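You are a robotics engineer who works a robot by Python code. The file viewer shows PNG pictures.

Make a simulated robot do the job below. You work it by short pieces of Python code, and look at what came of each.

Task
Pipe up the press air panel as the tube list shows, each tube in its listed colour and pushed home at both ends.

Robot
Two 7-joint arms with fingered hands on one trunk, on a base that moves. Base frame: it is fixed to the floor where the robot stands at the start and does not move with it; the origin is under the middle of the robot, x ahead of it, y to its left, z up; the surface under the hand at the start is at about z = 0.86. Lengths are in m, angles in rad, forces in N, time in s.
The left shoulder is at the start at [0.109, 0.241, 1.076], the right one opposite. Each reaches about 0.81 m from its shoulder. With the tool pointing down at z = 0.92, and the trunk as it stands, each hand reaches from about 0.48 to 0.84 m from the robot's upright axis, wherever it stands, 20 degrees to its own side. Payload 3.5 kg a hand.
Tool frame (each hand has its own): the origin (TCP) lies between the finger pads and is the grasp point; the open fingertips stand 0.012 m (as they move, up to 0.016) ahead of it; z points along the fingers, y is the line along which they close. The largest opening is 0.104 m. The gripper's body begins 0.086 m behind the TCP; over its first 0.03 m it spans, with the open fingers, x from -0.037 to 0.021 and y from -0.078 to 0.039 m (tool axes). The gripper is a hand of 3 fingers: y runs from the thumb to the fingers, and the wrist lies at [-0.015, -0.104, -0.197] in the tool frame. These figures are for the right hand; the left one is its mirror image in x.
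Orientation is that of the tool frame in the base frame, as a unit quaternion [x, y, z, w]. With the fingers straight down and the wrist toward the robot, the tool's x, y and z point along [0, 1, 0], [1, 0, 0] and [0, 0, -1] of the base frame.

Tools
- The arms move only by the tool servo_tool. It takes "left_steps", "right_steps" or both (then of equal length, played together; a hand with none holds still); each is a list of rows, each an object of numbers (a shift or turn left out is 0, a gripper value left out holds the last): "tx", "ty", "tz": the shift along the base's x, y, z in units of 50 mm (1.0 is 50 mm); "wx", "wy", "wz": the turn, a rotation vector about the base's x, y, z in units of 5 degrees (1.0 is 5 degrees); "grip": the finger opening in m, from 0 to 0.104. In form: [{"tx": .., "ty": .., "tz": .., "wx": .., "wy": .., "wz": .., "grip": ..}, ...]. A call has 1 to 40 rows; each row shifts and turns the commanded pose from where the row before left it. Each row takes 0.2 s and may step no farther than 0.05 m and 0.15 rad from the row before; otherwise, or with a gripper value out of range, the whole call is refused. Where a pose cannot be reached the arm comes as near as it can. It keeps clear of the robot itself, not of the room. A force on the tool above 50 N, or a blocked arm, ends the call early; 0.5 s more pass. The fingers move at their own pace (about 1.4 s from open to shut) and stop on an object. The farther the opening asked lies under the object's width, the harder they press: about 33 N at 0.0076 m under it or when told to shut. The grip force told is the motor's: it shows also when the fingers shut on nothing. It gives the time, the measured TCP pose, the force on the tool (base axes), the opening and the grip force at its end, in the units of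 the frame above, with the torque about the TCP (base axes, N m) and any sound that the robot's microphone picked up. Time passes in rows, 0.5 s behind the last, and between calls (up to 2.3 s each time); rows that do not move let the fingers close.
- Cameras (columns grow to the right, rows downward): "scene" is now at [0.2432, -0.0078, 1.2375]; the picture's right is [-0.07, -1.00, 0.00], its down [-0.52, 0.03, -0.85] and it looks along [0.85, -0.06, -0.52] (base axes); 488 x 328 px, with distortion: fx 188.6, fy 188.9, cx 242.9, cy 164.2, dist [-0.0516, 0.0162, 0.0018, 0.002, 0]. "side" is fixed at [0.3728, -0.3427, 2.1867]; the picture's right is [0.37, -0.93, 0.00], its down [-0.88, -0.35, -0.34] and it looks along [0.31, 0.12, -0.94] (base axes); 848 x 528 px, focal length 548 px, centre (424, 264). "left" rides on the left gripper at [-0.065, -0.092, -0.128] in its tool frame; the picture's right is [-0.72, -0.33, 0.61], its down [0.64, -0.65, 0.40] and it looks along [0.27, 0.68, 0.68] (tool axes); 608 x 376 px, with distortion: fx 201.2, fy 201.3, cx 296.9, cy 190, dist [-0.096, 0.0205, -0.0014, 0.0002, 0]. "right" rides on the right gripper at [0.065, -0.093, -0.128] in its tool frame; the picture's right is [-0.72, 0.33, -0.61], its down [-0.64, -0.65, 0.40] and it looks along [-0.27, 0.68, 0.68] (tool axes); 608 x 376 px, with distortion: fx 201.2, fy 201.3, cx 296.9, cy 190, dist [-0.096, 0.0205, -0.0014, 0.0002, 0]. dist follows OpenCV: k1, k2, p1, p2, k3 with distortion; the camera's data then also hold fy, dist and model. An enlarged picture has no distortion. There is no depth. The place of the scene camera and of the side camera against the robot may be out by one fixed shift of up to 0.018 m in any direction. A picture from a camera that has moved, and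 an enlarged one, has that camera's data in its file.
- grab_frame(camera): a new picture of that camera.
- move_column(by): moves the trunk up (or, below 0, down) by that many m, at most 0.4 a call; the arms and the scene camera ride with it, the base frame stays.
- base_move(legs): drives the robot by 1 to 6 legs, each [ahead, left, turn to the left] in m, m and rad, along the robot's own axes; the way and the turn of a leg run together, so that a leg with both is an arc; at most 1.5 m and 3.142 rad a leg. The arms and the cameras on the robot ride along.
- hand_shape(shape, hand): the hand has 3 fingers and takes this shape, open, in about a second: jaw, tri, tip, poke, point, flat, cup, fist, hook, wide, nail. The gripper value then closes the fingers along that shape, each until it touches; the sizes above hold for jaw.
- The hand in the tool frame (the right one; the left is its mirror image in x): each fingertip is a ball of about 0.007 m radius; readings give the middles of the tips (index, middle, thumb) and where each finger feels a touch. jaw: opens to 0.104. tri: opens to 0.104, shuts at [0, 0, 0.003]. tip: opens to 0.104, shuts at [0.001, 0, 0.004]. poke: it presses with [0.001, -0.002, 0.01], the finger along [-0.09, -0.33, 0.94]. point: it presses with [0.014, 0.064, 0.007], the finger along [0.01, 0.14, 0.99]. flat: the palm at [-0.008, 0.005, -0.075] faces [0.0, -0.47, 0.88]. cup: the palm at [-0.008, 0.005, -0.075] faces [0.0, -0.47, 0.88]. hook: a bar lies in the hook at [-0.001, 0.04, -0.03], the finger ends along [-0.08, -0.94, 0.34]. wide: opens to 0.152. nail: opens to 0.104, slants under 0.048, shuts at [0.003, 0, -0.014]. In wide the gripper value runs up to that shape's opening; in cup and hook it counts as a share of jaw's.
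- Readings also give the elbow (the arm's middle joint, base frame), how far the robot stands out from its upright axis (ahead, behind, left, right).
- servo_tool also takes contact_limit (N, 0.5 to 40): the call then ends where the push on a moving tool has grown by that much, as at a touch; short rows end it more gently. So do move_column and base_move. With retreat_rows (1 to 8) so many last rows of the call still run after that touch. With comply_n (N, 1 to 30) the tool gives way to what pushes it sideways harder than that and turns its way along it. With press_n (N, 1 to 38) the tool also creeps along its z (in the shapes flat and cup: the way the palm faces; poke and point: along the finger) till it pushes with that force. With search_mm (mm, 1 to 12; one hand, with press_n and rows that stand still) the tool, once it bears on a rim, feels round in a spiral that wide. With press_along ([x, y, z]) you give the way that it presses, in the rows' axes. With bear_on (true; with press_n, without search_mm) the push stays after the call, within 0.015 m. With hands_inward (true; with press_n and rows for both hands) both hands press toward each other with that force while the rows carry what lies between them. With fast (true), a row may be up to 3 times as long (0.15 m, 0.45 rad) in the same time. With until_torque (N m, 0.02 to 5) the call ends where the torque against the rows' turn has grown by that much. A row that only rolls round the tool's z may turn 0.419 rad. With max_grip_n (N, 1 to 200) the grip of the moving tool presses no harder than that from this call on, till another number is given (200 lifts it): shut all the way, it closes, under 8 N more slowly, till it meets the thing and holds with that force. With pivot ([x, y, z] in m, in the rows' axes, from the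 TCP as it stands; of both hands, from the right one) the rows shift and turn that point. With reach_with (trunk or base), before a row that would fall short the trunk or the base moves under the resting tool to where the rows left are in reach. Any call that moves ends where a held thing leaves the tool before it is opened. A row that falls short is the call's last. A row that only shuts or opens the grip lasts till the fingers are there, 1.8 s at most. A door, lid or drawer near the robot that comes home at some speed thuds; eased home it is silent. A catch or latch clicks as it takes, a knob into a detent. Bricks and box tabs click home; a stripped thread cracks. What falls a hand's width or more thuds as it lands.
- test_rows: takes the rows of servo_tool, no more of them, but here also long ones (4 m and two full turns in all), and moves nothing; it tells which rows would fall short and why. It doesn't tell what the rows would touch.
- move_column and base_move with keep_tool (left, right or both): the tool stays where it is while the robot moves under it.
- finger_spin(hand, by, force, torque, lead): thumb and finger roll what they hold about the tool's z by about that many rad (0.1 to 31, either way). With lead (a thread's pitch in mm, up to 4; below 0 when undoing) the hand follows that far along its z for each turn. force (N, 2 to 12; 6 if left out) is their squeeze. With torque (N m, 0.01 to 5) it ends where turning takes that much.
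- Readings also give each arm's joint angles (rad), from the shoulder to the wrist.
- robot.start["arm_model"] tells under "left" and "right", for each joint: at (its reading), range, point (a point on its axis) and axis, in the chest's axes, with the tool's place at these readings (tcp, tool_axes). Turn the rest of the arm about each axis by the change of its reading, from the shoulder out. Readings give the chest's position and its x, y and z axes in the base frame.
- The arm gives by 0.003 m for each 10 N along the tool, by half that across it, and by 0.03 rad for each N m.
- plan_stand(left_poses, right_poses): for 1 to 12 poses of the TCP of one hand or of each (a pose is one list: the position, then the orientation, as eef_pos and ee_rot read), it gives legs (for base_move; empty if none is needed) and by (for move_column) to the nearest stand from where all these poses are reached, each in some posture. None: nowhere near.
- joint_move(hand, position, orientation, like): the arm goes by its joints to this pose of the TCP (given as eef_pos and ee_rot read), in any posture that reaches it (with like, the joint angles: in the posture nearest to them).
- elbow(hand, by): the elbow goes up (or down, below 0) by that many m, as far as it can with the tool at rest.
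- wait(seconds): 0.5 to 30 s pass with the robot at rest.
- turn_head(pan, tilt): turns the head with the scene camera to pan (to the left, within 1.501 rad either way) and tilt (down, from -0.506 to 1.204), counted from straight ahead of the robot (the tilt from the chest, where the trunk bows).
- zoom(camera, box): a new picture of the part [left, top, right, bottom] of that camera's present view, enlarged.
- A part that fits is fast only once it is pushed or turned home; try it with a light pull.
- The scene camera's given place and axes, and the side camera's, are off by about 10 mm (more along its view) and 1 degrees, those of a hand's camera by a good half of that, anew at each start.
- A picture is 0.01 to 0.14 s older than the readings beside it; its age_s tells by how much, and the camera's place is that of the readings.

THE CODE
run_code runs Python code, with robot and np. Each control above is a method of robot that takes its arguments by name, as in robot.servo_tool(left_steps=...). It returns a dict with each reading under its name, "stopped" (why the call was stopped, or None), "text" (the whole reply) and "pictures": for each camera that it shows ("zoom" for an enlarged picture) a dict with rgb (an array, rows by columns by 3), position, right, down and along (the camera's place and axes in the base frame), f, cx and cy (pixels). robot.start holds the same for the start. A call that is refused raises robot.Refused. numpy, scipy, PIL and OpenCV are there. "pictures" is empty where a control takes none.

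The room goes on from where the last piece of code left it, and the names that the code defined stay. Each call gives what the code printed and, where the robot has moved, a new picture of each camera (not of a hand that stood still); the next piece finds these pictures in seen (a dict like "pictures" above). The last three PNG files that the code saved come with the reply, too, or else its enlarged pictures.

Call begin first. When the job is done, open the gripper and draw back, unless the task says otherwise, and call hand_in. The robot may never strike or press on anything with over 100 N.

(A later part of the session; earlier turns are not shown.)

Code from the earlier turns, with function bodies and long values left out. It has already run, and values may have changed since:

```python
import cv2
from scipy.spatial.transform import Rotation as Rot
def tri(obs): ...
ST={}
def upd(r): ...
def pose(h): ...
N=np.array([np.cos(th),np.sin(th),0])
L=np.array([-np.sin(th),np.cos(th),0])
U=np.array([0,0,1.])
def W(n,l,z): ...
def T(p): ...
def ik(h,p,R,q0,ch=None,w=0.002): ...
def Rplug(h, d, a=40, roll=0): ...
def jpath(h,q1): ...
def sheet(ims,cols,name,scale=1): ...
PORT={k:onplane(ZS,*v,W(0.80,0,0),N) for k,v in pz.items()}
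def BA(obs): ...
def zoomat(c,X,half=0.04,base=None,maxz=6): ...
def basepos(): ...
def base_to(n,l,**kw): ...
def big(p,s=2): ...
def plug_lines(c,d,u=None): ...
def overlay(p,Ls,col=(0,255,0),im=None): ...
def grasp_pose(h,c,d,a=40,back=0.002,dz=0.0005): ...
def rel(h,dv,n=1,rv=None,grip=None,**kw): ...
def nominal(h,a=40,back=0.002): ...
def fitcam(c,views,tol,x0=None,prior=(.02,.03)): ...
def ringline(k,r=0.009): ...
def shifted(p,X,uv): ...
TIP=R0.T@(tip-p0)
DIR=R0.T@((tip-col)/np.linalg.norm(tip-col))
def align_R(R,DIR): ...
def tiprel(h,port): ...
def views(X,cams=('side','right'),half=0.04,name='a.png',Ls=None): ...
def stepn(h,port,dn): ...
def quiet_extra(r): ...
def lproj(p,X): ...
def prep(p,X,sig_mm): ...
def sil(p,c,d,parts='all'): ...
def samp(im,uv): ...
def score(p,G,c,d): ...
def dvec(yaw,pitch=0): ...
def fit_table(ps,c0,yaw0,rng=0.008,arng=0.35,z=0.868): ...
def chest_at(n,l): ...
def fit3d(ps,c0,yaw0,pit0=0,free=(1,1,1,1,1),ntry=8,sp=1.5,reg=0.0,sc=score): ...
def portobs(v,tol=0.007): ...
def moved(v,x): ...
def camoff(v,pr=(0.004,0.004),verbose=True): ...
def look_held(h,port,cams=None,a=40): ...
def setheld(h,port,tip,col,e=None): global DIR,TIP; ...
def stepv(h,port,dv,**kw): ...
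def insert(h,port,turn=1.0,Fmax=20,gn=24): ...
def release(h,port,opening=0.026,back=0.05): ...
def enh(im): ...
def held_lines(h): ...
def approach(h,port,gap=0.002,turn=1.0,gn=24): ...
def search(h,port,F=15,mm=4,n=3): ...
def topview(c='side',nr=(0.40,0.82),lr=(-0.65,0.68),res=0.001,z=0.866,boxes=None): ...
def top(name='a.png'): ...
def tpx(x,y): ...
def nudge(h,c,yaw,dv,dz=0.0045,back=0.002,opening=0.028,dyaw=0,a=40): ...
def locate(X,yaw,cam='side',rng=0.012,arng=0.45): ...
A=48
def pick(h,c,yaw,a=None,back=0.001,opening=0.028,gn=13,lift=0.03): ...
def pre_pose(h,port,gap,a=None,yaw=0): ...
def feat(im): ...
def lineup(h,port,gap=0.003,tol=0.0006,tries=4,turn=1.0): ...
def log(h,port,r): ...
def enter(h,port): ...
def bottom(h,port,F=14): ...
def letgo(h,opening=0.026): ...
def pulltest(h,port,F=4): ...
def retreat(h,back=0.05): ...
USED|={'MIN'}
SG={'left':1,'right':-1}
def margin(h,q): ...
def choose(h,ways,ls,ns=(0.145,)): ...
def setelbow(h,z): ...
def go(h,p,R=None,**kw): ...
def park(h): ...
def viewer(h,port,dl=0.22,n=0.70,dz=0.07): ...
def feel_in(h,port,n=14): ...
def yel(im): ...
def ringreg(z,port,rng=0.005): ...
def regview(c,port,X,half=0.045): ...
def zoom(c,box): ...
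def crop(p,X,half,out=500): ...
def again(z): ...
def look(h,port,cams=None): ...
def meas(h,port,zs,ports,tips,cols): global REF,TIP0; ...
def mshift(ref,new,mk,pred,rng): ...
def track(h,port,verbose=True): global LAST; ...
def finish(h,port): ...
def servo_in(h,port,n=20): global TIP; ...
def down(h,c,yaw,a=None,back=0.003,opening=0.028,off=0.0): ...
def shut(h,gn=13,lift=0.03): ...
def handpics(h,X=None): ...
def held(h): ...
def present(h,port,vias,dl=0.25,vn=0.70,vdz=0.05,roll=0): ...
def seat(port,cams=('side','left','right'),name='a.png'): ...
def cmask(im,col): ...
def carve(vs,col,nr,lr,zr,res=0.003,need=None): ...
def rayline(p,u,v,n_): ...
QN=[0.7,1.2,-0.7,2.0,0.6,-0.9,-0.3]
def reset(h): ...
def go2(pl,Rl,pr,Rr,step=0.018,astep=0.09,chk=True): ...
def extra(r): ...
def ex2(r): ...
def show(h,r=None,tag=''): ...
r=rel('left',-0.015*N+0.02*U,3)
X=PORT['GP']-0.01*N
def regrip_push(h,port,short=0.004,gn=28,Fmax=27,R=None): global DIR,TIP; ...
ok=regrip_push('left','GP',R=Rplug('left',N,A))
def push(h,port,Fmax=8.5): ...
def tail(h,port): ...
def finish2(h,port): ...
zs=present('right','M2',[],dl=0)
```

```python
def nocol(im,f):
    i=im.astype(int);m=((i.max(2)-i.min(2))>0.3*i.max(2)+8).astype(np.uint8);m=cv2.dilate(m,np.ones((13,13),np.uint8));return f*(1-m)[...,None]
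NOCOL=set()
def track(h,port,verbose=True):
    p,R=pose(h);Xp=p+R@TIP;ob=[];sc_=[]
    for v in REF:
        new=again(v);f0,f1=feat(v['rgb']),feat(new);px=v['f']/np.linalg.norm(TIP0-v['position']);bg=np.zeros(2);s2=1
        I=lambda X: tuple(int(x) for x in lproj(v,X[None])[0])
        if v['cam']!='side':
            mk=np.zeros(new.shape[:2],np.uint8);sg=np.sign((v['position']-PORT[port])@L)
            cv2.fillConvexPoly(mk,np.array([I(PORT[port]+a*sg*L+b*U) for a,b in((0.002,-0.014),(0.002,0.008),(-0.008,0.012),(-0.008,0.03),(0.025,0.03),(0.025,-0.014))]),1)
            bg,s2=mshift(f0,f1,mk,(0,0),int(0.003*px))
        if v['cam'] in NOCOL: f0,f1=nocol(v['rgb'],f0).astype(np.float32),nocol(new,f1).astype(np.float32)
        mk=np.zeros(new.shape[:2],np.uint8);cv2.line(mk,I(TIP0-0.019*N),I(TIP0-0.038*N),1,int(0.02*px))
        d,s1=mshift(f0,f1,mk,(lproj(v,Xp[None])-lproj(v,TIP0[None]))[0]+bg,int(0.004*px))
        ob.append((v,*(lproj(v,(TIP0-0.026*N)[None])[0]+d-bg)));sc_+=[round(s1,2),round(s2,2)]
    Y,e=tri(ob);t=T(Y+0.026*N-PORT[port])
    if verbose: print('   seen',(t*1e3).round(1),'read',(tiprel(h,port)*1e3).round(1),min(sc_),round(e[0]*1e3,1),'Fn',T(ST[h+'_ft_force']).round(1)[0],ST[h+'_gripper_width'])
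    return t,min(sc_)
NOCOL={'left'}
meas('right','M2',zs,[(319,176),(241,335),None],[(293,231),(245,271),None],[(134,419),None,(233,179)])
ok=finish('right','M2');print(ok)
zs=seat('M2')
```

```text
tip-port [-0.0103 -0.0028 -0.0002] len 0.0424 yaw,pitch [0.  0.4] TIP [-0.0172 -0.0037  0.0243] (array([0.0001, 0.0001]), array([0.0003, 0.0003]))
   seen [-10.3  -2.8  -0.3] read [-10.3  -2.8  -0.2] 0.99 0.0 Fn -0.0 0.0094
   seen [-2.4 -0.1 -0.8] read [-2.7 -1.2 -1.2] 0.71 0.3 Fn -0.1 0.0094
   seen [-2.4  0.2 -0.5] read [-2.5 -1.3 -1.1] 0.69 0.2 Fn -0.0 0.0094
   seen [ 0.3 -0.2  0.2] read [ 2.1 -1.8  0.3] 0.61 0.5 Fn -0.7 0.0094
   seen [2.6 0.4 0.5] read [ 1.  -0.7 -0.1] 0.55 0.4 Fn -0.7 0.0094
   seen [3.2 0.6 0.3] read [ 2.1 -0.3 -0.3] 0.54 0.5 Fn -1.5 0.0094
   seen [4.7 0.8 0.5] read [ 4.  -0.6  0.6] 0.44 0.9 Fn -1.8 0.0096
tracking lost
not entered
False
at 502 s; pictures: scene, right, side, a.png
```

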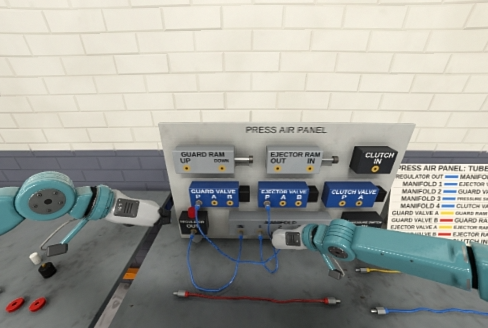

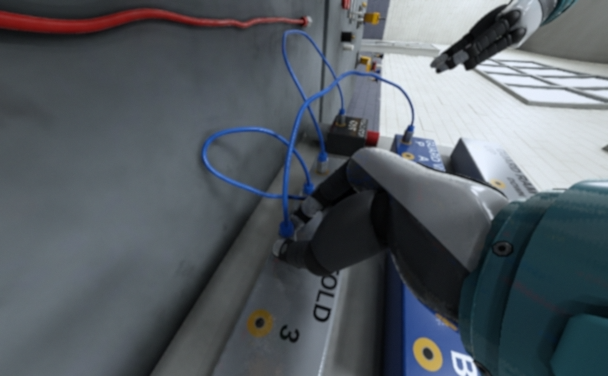

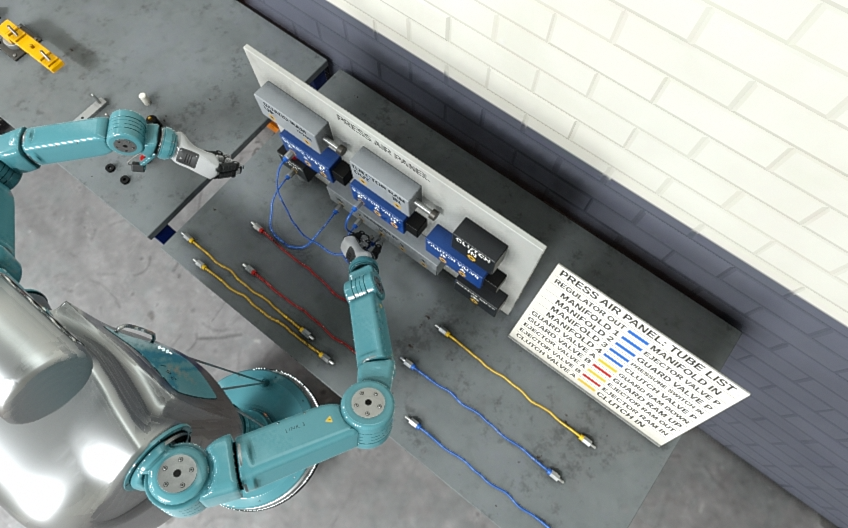

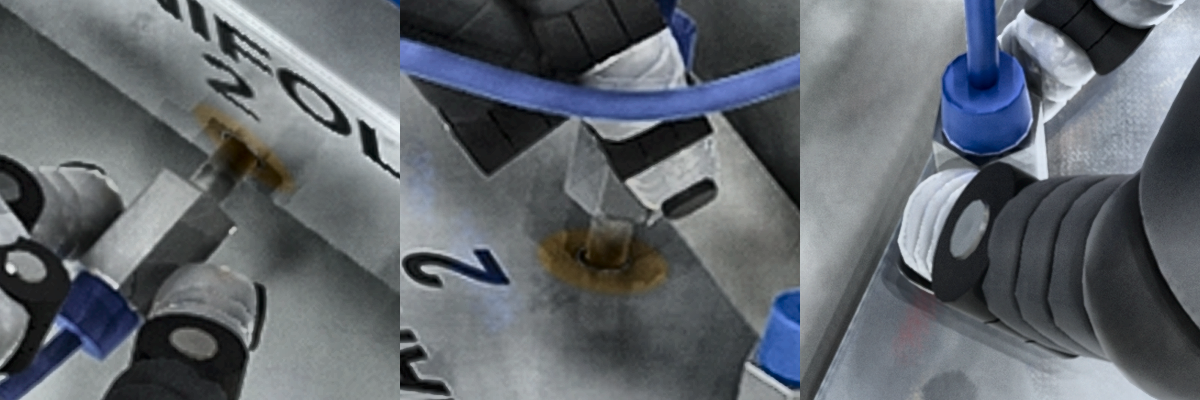

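```python
ok=finish2('right','M2');print(ok);NOCOL=set()
zs=seat('M2')
```

```text
[ 7.7 -3.2  2.3] [-6.9 -2.9  2.1] 0.007 15.1  
   [ 8.7 -2.5  1.4] [-7.3 -2.5  1.6] 0.007 15.1  
   [11.  -2.5  0.8] [-11.7  -2.    2.8] 0.007 15.2  
push: short
open right T [0.7755 0.1783 0.9458] F [-0.4 -0.4  0. ] w 0.0268 gf 0.1   
at right T [0.7705 0.177  0.9433] F [ 0.3 -0.2 -0.4] w 0.0271 gf 0.0   
shut right T [0.7709 0.1749 0.9425] F [-2.5 -0.9  0.5] w 0.0078 gf 28.1   
   [9.8 0.1 0. ] [-5.3 -1.   0.4] 0.0067 27.8  
   [10.6  2.1 -0.7] [-8.2 -1.3  0.1] 0.006 28.2  
   [13.3  1.3 -0.9] [-9.3 -0.6  0.5] 0.006 28.0  
   [12.7  3.6 -0.1] [-11.4  -0.5   0. ] 0.006 28.4  
   [17.   2.3  0.6] [-10.   -0.6  -0.2] 0.006 28.2  ['heard: snap']
   [16.5  3.1 -1.4] [-8.9 -0.8  0.5] 0.006 27.7  
   [16.8  3.1 -1.4] [-10.8  -0.3  -0.7] 0.006 28.6  
   [17.8  3.7  1.4] [-16.   -0.9  -0.4] 0.006 27.9  
open right T [0.774  0.178  0.9443] F [-0.2 -0.4  0.8] w 0.0281 gf 0.0   
   pull [(-0.2, 1.8), (-0.4, 4.6)]  
back right T [0.7488 0.177  0.9899] F [ 0.1 -0.7  0.1] w 0.0266 gf 0.0   
True
at 522 s; pictures: scene, right, side, a.png
```

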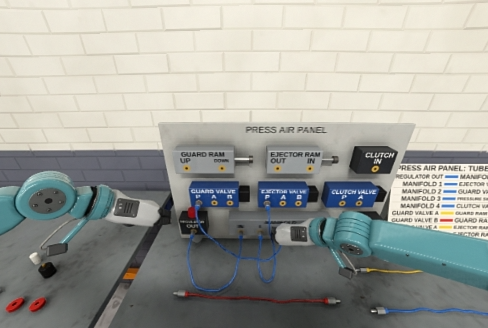

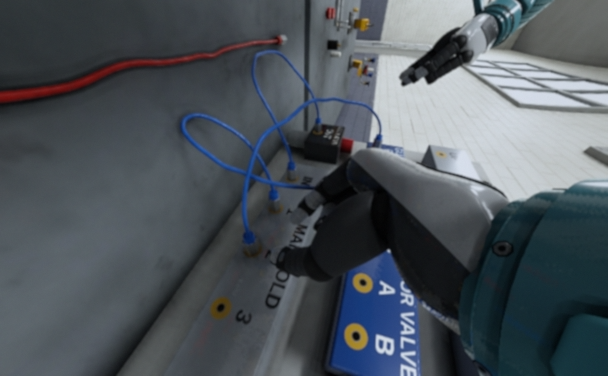

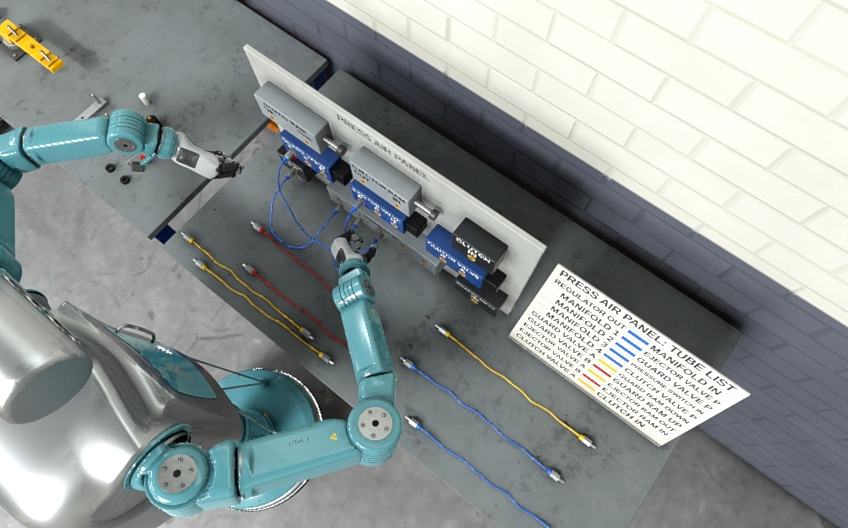

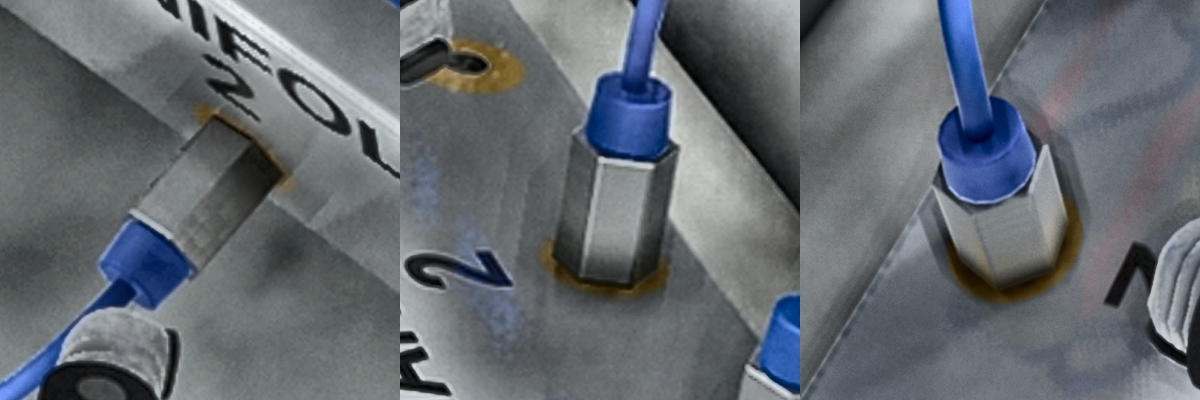

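```python
def clear(h,port_l=None):
    t=T(pose(h)[0]);b,_=basepos()
    if t[0]>0.66: go(h,W(0.67,t[1]+SG[h]*0.04,t[2]+0.07),Rplug(h,N,A),step=0.02)
    t=T(pose(h)[0]);go(h,W(0.60,b[1]+SG[h]*max(0.40,SG[h]*(t[1]-b[1])),max(t[2],1.08)),Rplug(h,N+0.3*SG[h]*L,A));reset(h)
def reset(h):
    b,_=basepos();p=W(b[0]+0.43,b[1]+SG[h]*0.42,1.08);R=Rplug(h,N+SG[h]*0.6*L,A)
    q,e=ik(h,p,R,QN);P=jpath(h,q)
    assert P[:,0].max()<0.70 and P[:,2].min()>0.95 and e<0.002,(P[:,0].max(),P[:,2].min(),e)
    r=upd(robot.joint_move(hand=h,position=list(map(float,p)),orientation=list(map(float,Rot.from_matrix(R).as_quat())),like=list(map(float,q))))
    if r['stopped'] or extra(r): print(r['stopped'],extra(r))
def hover(h,c,y):
    pg,Rg=grasp_pose(h,c,dvec(y),A);t=T(c)
    go(h,W(t[0]-0.04,t[1]+SG[h]*0.04,0.99),Rplug(h,0.5*N+SG[h]*L,A));go(h,pg+0.05*U,Rg)
def takeleft(c,y,**kw):
    hover('left',c,y);assert down('left',c,y,**kw);assert shut('left');t=T(c)
    go('left',W(t[0]-0.003,t[1]-0.012,0.94),Rplug('left',N+L,A),step=0.015,astep=0.09);held('left')
def takeright(c,y,**kw):
    hover('right',c,y);assert down('right',c,y,**kw);assert shut('right')
    tl,tr=T(pose('left')[0]),T(pose('right')[0]);m=(tl[1]+tr[1])/2;n_=basepos()[0][0]+0.53
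    go2(W((tl[0]+n_)/2,m+0.17,0.99),Rplug('left',N+0.8*L,A),W((tr[0]+n_)/2,m-0.17,0.97),Rplug('right',N-0.8*L,A))
    go2(W(n_,m+0.145,1.07),Rplug('left',N+0.3*L,A),W(n_,m-0.145,1.07),Rplug('right',N-0.3*L,A))
clear('right');clear('left')
base_to(0.08,-0.26)
cl,yl,im1=locate(tpx(742,221),np.radians(91),rng=0.008,arng=0.2);cr,yr,im2=locate(tpx(1156,218),np.radians(-90),rng=0.008,arng=0.2)
takeleft(cl,yl)
cr,yr,im3=locate(cr+0.014*L,yr,rng=0.014,arng=0.25)
sheet([im1,im3],2,'b.png',0.6);top()
```

```text
base (array([ 0.0801, -0.2489]), 0.006000000000000005) None []
plug [ 0.5995 -0.0614  0.868 ] 91.2 0.99
plug [ 0.6016 -0.4744  0.868 ] -90.5 1.03
down left T [ 0.6008 -0.066   0.8702] F [ 0.1 -0.2  1.9] w 0.0263 gf 0.0  [' [[-0.0027, 0.0228, 0.0117], -, [-0.0026, -0.0248, 0.013]]'] 
   aim [ 0.5996 -0.0666  0.8708]
shut left T [ 0.6009 -0.0663  0.8706] F [ 1.  -0.1  2.2] w 0.0091 gf 5.9   
lift left T [ 0.6011 -0.0645  0.9011] F [-1.3 -0.5 -0.3] w 0.0111 gf 6.0  [' [[0.0001, 0.0093, 0.0039], -, [-0.0004, -0.0064, 0.0035]]'] 
plug [ 0.5874 -0.4518  0.868 ] -110.3 0.06
at 550 s; pictures: scene, right, left, side, b.png, a.png
```

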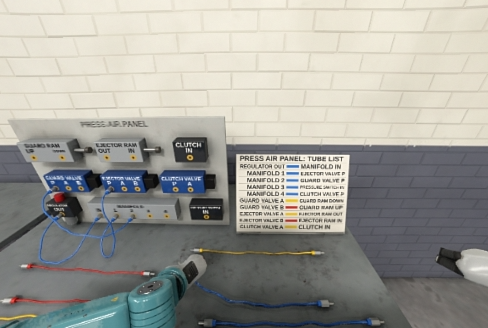

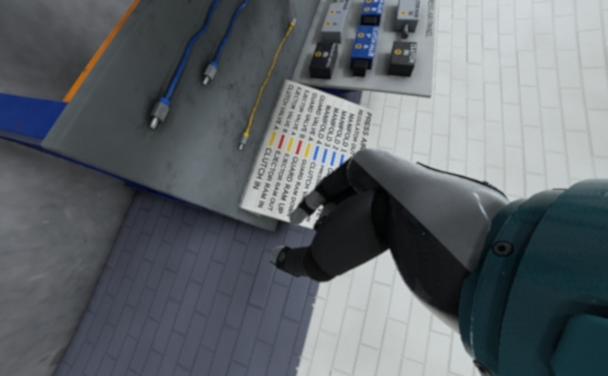

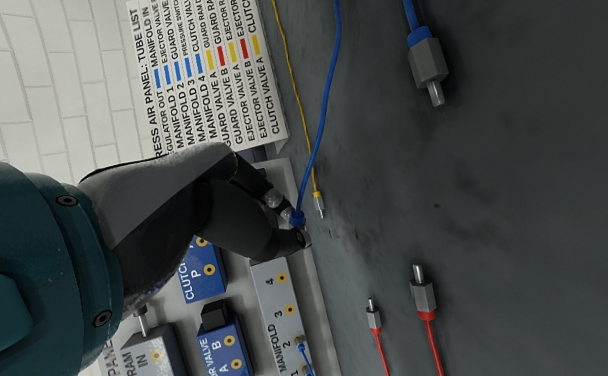

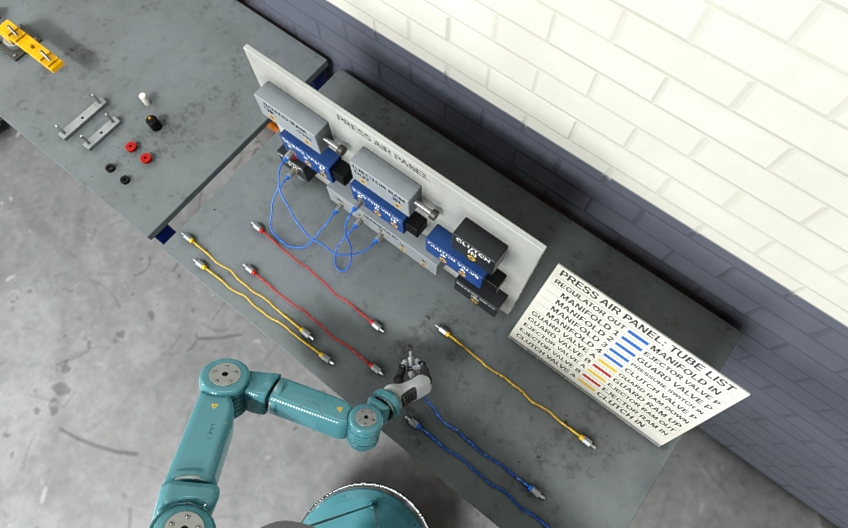

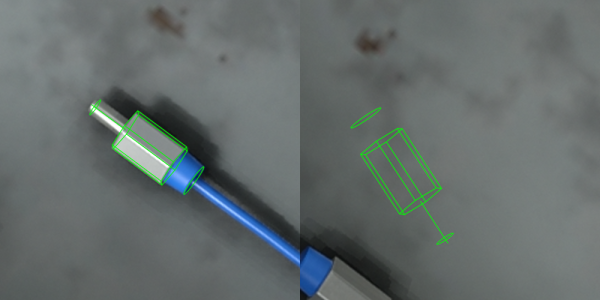

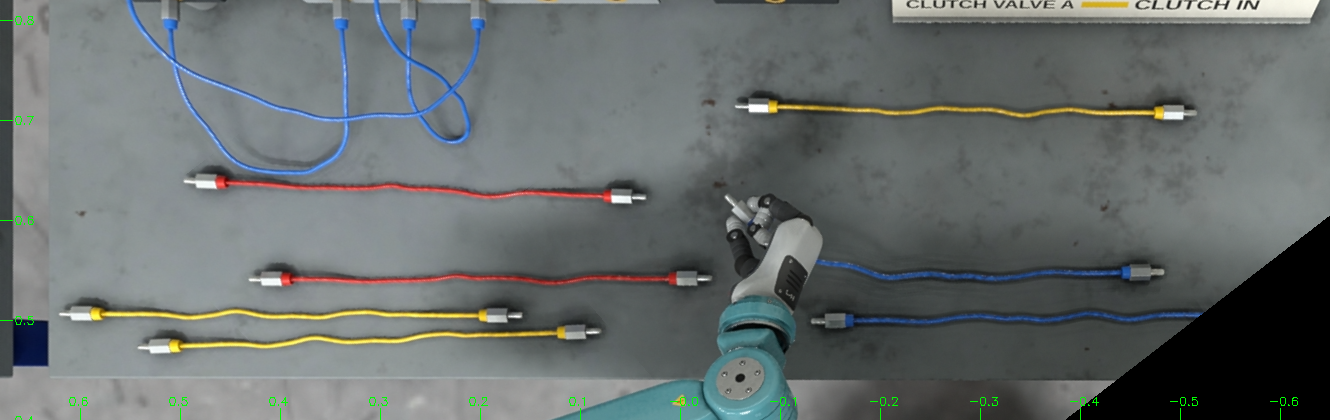

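```python
cr,yr,im3=locate(tpx(1141,272),np.radians(-90),rng=0.008,arng=0.2)
takeright(cr,yr)
base_to(0.08,-0.02);held('left');held('right')
base_to(0.145,-0.02);held('left');held('right')
p1,R1=pre_pose('left','M3',0.013)
go2(W(0.70,0.10,1.0),R1,W(0.69,-0.15,1.03),Rplug('right',N,A))
go2(p1-0.025*N,R1,W(0.70,-0.14,1.015),Rplug('right',N,A))
go('left',p1,R1,step=0.008,quiet=False)
r=upd(robot.wait(seconds=0.5));show('left',r)
zs=look('left','M3')
```

```text
plug [ 0.548  -0.4594  0.868 ] -89.2 0.96
down right T [ 0.5476 -0.4554  0.8707] F [ 0.1 -0.4  2.7] w 0.0272 gf 0.1  [' [[0.003, 0.0238, 0.0134], -, [0.0032, -0.025, 0.0115]]'] 
   aim [ 0.548  -0.4542  0.8708]
shut right T [ 0.5495 -0.4545  0.8708] F [0.6 0.3 3.5] w 0.0086 gf 13.0   
lift right T [ 0.5461 -0.4546  0.899 ] F [-0.5  0.3 -0.9] w 0.0089 gf 5.9  [' [[0.0015, 0.0066, 0.0043], -, [0.0009, -0.0082, 0.0031]]'] 
go2 [ 0.604 -0.094  0.988] [ 0.579 -0.434  0.971] F [-0.2 -0.6  0.2] [0.4 0.6 0.2] w 0.0121 0.009  
go2 [ 0.609 -0.119  1.071] [ 0.608 -0.411  1.07 ] F [-0.2  0.2  0.3] [-0.2  0.3 -0.4] w 0.0121 0.009  
base (array([ 0.0796, -0.021 ]), 0.0030000000000000027) None []
base (array([ 0.1453, -0.0172]), 0.0030000000000000027) None []
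go2 [0.701 0.099 0.999] [ 0.689 -0.151  1.031] F [-0.5  0.6  0.5] [ 0.  -0.4 -0.3] w 0.0116 0.0084  
go2 [0.733 0.113 0.947] [ 0.701 -0.141  1.015] F [-0.7 -0.2 -0.5] [0.4 0.2 0.6] w 0.0116 0.0084  
go left T=[0.7611 0.1106 0.9437] err=0.0021,0.004 F=[ 0.2 -1.4  0.2] w=0.0116 gf=5.9 q=[ 1.34  0.69 -1.7   1.48  1.15 -0.22 -0.85] stop=None []
 left T [0.7609 0.1107 0.9439] F [ 0.  -0.4 -0.5] w 0.0116 gf 5.7
at 573 s; pictures: scene, right, left, side, a.png
```

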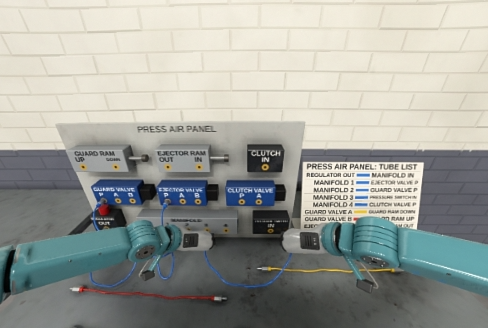

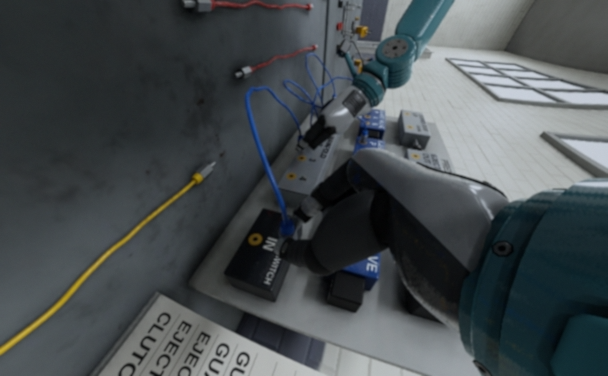

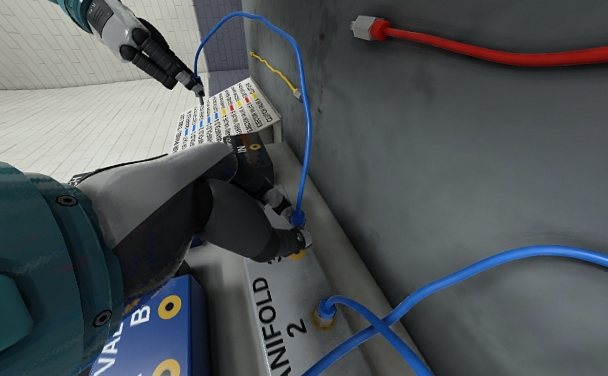

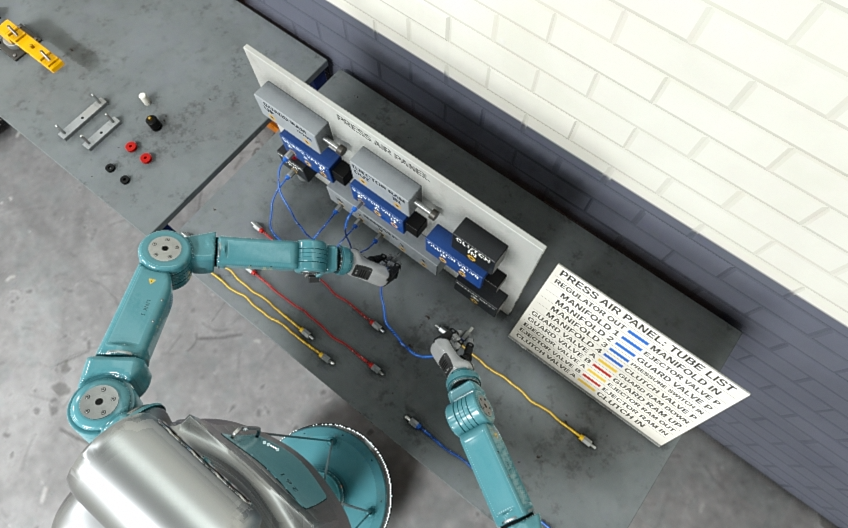

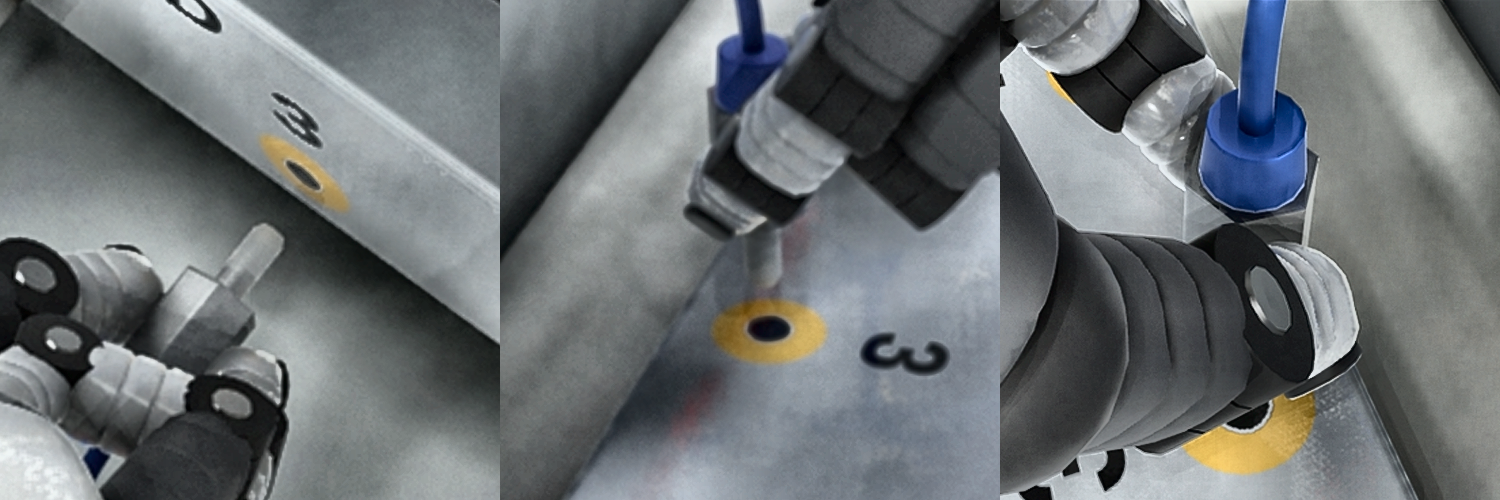

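```python
def servo_in(h,port,n=20):
    global TIP
    near=0;rims=0
    for i in range(n):
        t,s=track(h,port);Fn=T(ST[h+'_ft_force']);tr=tiprel(h,port)
        if t[0]>0.0035 and Fn[0]>-4.5 and (s>0.5 or tr[0]>0.003):
            p,R=pose(h);TIP=R.T@(PORT[port]+(t[0]+tr[0])/2*N-p);return True
        if s<0.45: print('tracking lost');return False
        e=t[1:];lat=np.hypot(*e)
        if Fn[0]<-3.5:
            if rims>=1: rel(h,-0.014*N,2);return False
            print('   rim; back off');rims+=1;near=0;rel(h,-0.008*N,2);continue
        if t[0]<-0.003: dn=min(-t[0]-0.002,0.008)
        elif t[0]<0 and lat>0.0005+0.0001*near: dn=-0.002-t[0];near+=1
        else: dn=0.002
        g=(0.85 if lat>0.002 else 0.6) if t[0]<0 else 0
        r=rel(h,dn*N-g*(e[0]*L+e[1]*U),1 if abs(dn)<0.004 else 2)
        if r['stopped']: print(r['stopped']);return False
    return False
meas('left','M3',zs,[(304,173),(269,328),None],[(272,230),(266,283),None],[None,(251,44),(255,124)])
ok=finish('left','M3');print(ok);seat('M3',name='b.png')
if ok:
    go('left',W(0.70,0.13,1.03),Rplug('left',N,44),step=0.02)
    zs=present('right','PS',[(W(0.72,-0.11,0.96),None)],dl=0)
```

```text
tip-port [-0.0111 -0.0025  0.0003] len 0.0426 yaw,pitch [0.2 3.6] TIP [0.017  0.0015 0.0218] (array([0.0004, 0.0004]), array([0.0003, 0.0003]))
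   seen [-11.2  -2.6   0.4] read [-11.1  -2.5   0.3] 1.0 0.0 Fn 0.0 0.0116
   seen [-4.1 -0.4 -0. ] read [-3.4 -0.   0.8] 0.87 0.0 Fn -0.3 0.0106
   seen [-1.9 -0.4  0.4] read [-1.8 -0.2 -0.1] 0.87 0.2 Fn 0.1 0.0125
   seen [-1.5  0.4 -0.6] read [-1.6  0.7 -1. ] 0.89 0.1 Fn -0.6 0.0126
   seen [-1.5  0.2 -0.7] read [-1.8  0.5 -1.1] 0.91 0.1 Fn -0.2 0.0124
   seen [-1.7  0.  -0.5] read [-1.1 -0.4 -0.5] 0.87 0.1 Fn 0.6 0.0124
   seen [-0.5  0.3  0.3] read [-1.  -0.2  0.3] 0.89 0.1 Fn -0.2 0.0124
   seen [ 1.8 -0.2 -0.4] read [ 1.1 -0.1 -0.3] 0.87 0.1 Fn -0.1 0.0124
   seen [ 3.8 -0.2 -0.2] read [ 3.5  0.3 -1.3] 0.78 0.2 Fn -1.1 0.0125
   [ 5.9 -0.2  1.5] [-3.7  0.4  0. ] 0.0115 14.6  
   [ 9.  -0.6  2.1] [-5.  -1.3 -0.3] 0.0112 14.9  
   [ 9.5 -0.6  1.9] [-8.1 -0.6  1.4] 0.0112 14.7  
   [11.  -1.6  1.4] [-11.8  -0.5   0.9] 0.0113 15.0  
push: short
open left T [0.7798 0.1135 0.9438] F [ 0.5 -0.4  1. ] w 0.0249 gf 0.0   
at left T [0.7708 0.1125 0.9442] F [0.5 0.2 0.3] w 0.0255 gf 0.0   
shut left T [0.7704 0.1123 0.9443] F [-0.2 -0.8  0.6] w 0.0078 gf 23.2   
   [11.4 -0.4 -0.5] [-3.6 -0.5  1.2] 0.0091 25.6  
   [11.8 -0.4 -0.4] [-7.5 -0.3  1.8] 0.008 27.9  
   [12.3 -1.1 -1.3] [-10.9   0.3   1.6] 0.008 28.0  
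   [12.8 -1.1 -1.5] [-13.8  -0.8   2.3] 0.008 27.9  
   [13.  -1.3 -1.4] [-16.2  -0.    2.9] 0.0081 27.8  
   [13.7 -1.6 -0.2] [-20.9  -1.4   2.7] 0.0083 28.2  
   [14.  -1.7 -0.3] [-22.    0.6   4. ] 0.0084 27.8  
   [14.  -2.3 -0.3] [-26.2   0.6   5.3] 0.0086 28.3  
   [17.2 -1.7 -1.6] [-25.9   0.2   4.4] 0.0087 28.0  
   [19.1 -1.7 -0.6] [-26.6   0.2   5.3] 0.0088 27.7  
   [21.3 -1.6 -0.9] [-26.8  -0.3   5.3] 0.0088 28.0  
no snap
False
at 594 s; pictures: scene, left, side, b.png
```

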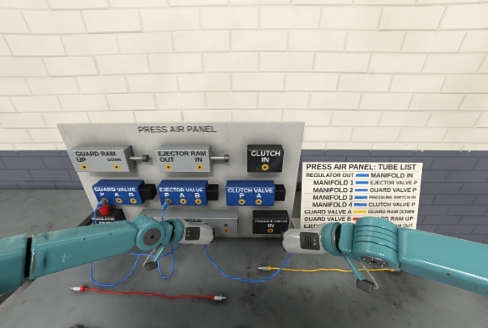

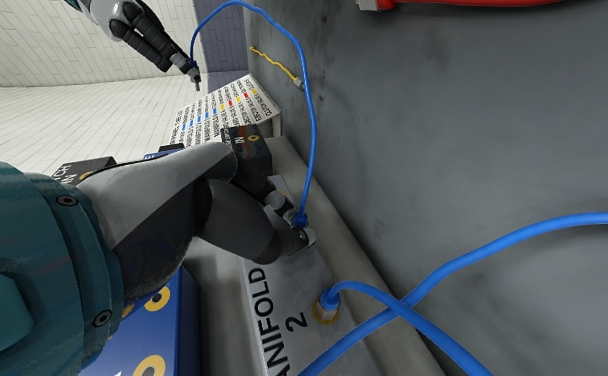

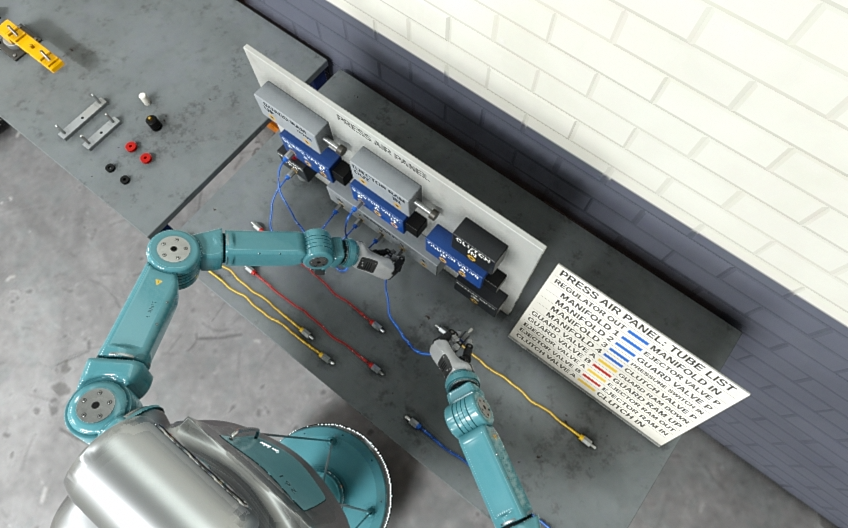

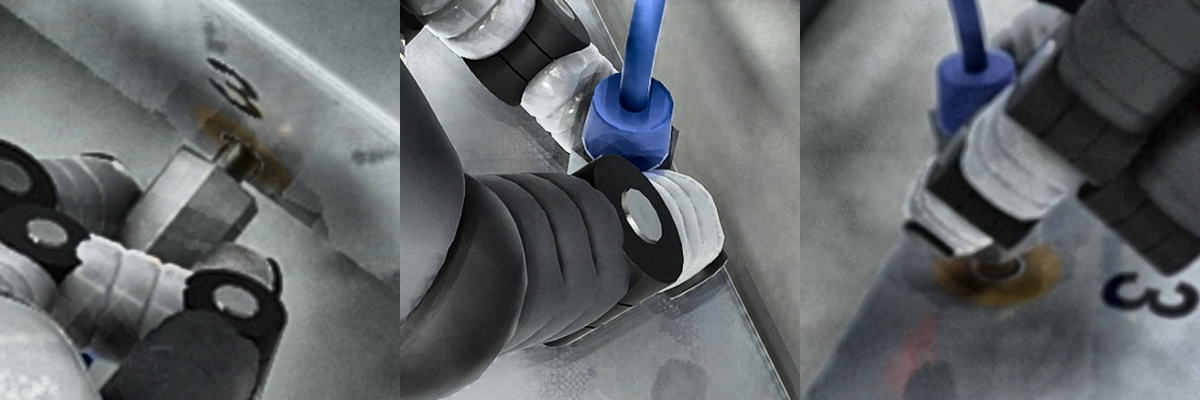

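```python
def letgo(h,opening=0.026):
    Fn=T(ST[h+'_ft_force']);d=min(0.02,max(0,-Fn[0]-1)*0.0007)
    if d>0.009: rel(h,-(d-0.006)*N,2);d=0.006
    r=rel(h,-d*N,2,grip=opening);r=rel(h,[0,0,0],1,grip=opening);show(h,r,'open')
def depth(port,cams=('side',),name=None):
    X=PORT[port]-0.014*N;zs=[crop(zoomat(c,X,0.03),X,0.03,400) for c in cams]
    G=prep(zs[0],X,0.5);ss=np.arange(-0.001,0.011,0.00025);best=(-9,)
    for s in ss:
        for dl in(-0.001,-0.0005,0,0.0005,0.001):
            v=score(zs[0],G,PORT[port]-(0.01+s)*N+dl*L,N)
            if v>best[0]: best=(v,s,dl)
    print('   short by',round(best[1]*1e3,2),'mm, score',round(best[0],2))
    if name: sheet([enh(z['rgb']) for z in zs]+[overlay(z,plug_lines(PORT[port]-(0.01+best[1])*N,N)+[ringline(port,0.0095)]) for z in zs],len(zs),name)
    return best[1],best[0]
letgo('left');r=rel('left',-0.018*N+0.012*U,3);show('left',r)
depth('M3',('side','left','right'),'a.png')
```

```text
open left T [0.7751 0.1121 0.9432] F [ 0.5 -0.4 -0.5] w 0.0289 gf 0.0   
 left T [0.7584 0.113  0.956 ] F [-0.1  0.2  0.6] w 0.0289 gf 0.0   
   short by 5.5 mm, score 0.68
at 597 s; pictures: scene, left, side, a.png
```

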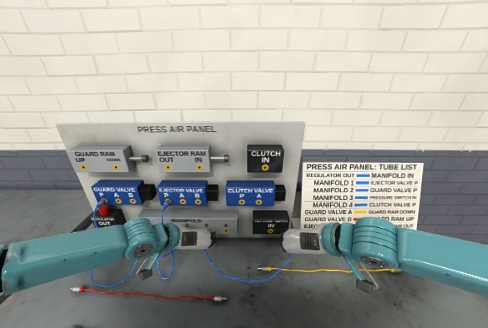

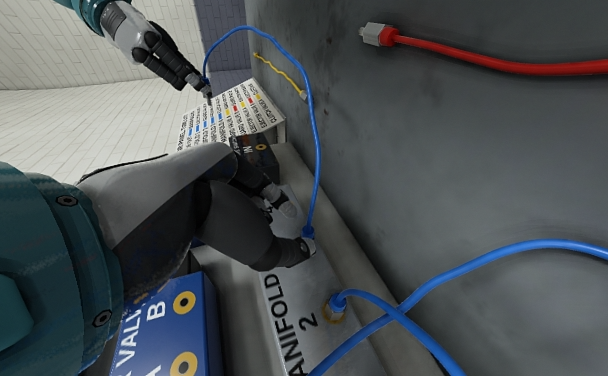

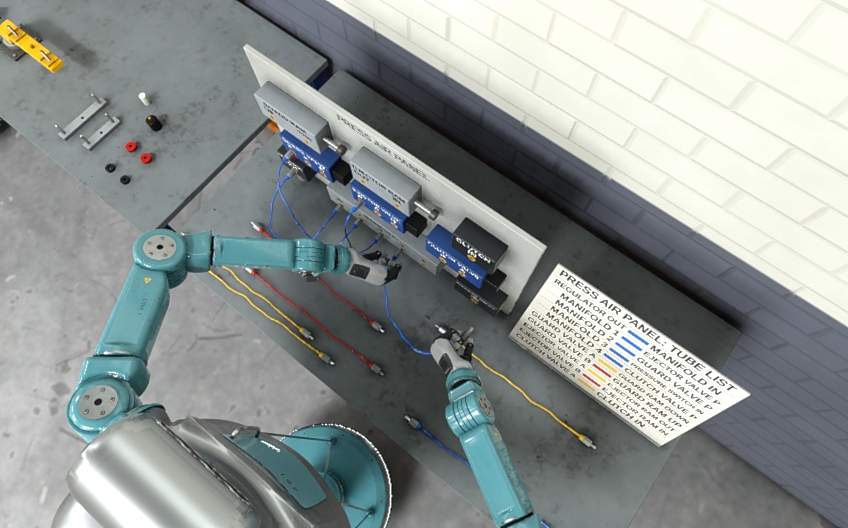

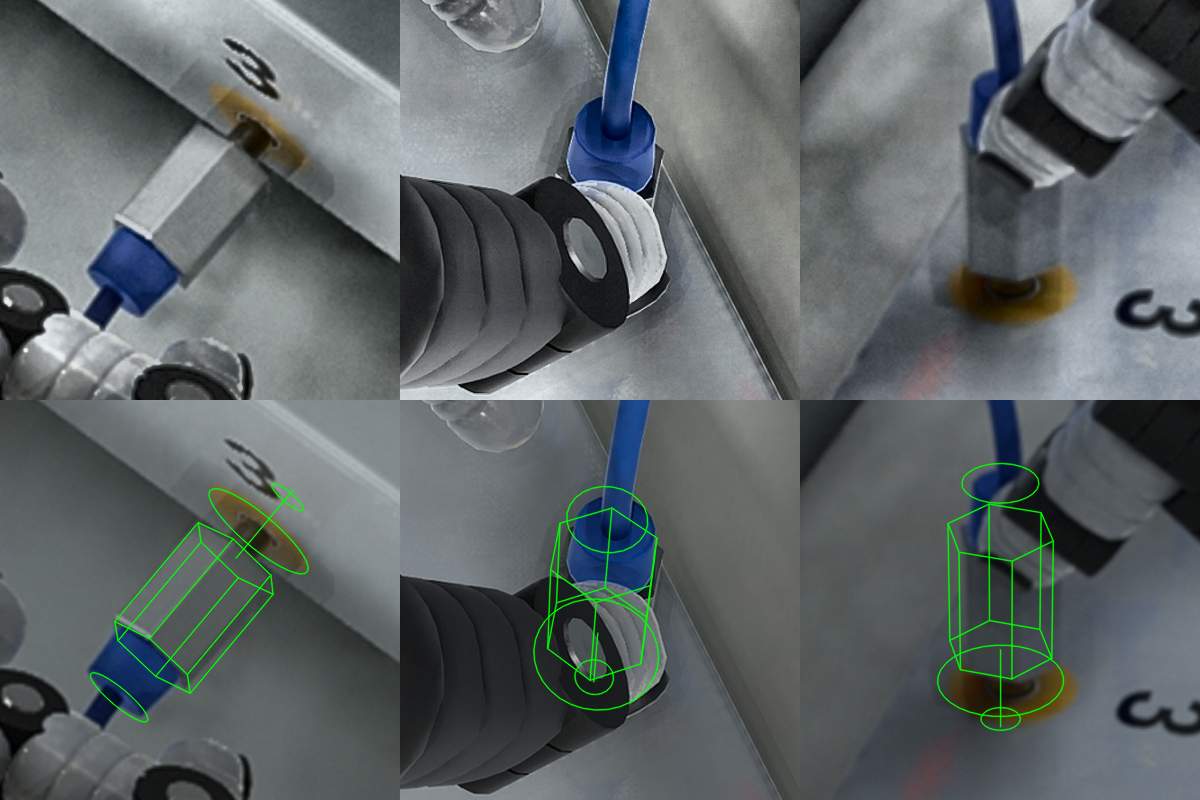

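```python
def regrip_push(h,port,short=0.004,gn=26,Fmax=19,R=None):
    global TIP,DIR
    R=pose(h)[1] if R is None else R;g=PORT[port]-(0.0245+short)*N;p=g-R@np.array([0,0,0.004])
    go(h,p-0.006*N,R,step=0.008,grip=0.027);e1=p-0.006*N-pose(h)[0];rel(h,0.002*N,1);e2=p-0.004*N-pose(h)[0]
    r=rel(h,0.004*N+(e1+e2)/2,2);show(h,r,'at')
    r=rel(h,[0,0,0],1,grip=0.0,max_grip_n=gn);show(h,r,'shut')
    p0,R0=pose(h);TIP=R0.T@(PORT[port]+(0.014-short)*N-p0);DIR=R0.T@N;snap='snap' in r['text'];Fn=T(r[h+'_ft_force'])
    for i in range(14):
        if snap: break
        lat=np.sign(Fn[1:])*np.clip(abs(Fn[1:])-0.6,0,3)*0.0004
        r=rel(h,0.002*N+lat[0]*L+lat[1]*U,1);Fn=log(h,port,r);t=tiprel(h,port)
        if 'snap' in r['text']: snap=True
        if r['stopped'] or Fn[0]<-Fmax or t[0]>0.022 or abs(Fn[2])>8: break
    return snap
def home(h,port,tries=3):
    for k in range(tries):
        s,sc_=depth(port)
        if sc_<0.5: s=0.005
        if regrip_push(h,port,short=s,R=Rplug(h,N,A)): return True
        print('no snap');letgo(h);rel(h,-0.018*N+0.012*U,3)
    return False
def finish2(h,port):
    s=push(h,port);print('push:',s)
    if s in('stop','rim'): return False
    letgo(h);rel(h,-0.024*N+0.012*U,3)
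    if s=='short':
        if not home(h,port,2): return False
    else: regrip_push(h,port,short=0.0005,Fmax=12)
    return tail(h,port)
ok=home('left','M3',2);print(ok)
if ok: tail('left','M3')
seat('M3',name='b.png')
if ok:
    go('left',W(0.70,0.13,1.03),Rplug('left',N,44),step=0.02)
    zs=present('right','PS',[(W(0.72,-0.11,0.96),None)],dl=0)
```

```text
short by 5.5 mm, score 0.68
at left T [0.7678 0.1103 0.9447] F [ 0.1 -0.5 -0.8] w 0.0289 gf 0.0   
shut left T [0.7665 0.1126 0.9446] F [-2.   0.8 -0.6] w 0.0085 gf 11.3   
   [ 8.4 -2.6 -0.2] [-4.5 -0.6 -0.3] 0.0068 25.6  
   [ 9.1 -2.9 -0.2] [-7.2 -0.3  0.7] 0.0061 25.7  
   [ 9.7 -0.7 -1.7] [-10.   -1.    0.5] 0.0062 25.7  
   [12.1 -3.9 -0.8] [-11.5  -1.6   0.1] 0.0062 25.8  
   [14.4 -2.3 -1.4] [-8.7 -1.3 -0.4] 0.0062 25.7  ['heard: snap']
True
   [16.4 -2.5 -1.1] [-11.2  -1.6   1. ] 0.0062 26.3  
   [16.6 -2.5 -1.2] [-12.5  -1.7   0.1] 0.0062 25.9  
   [16.7 -2.6 -2.2] [-15.2  -0.7   0.3] 0.0061 25.6  
open left T [0.7708 0.1097 0.9429] F [-1.  -0.5 -0.1] w 0.0268 gf 0.2   
   pull [(-0.9, 3.0), (-0.9, 4.1)]  
back left T [0.7454 0.1124 0.9888] F [0.6 1.  0.2] w 0.0257 gf 0.1   
go right T=[ 0.7585 -0.103   0.9435] err=0.0010,0.007 F=[ 0.2 -0.2  0.1] w=0.0083 gf=6.2 q=[ 1.28  0.6  -1.63  1.48  0.85 -0.31 -0.58] stop=None []
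 right T [ 0.7578 -0.1021  0.9427] F [1.1 0.1 0. ] w 0.0083 gf 6.3
at 620 s; pictures: scene, right, left, side, b.png, a.png
```

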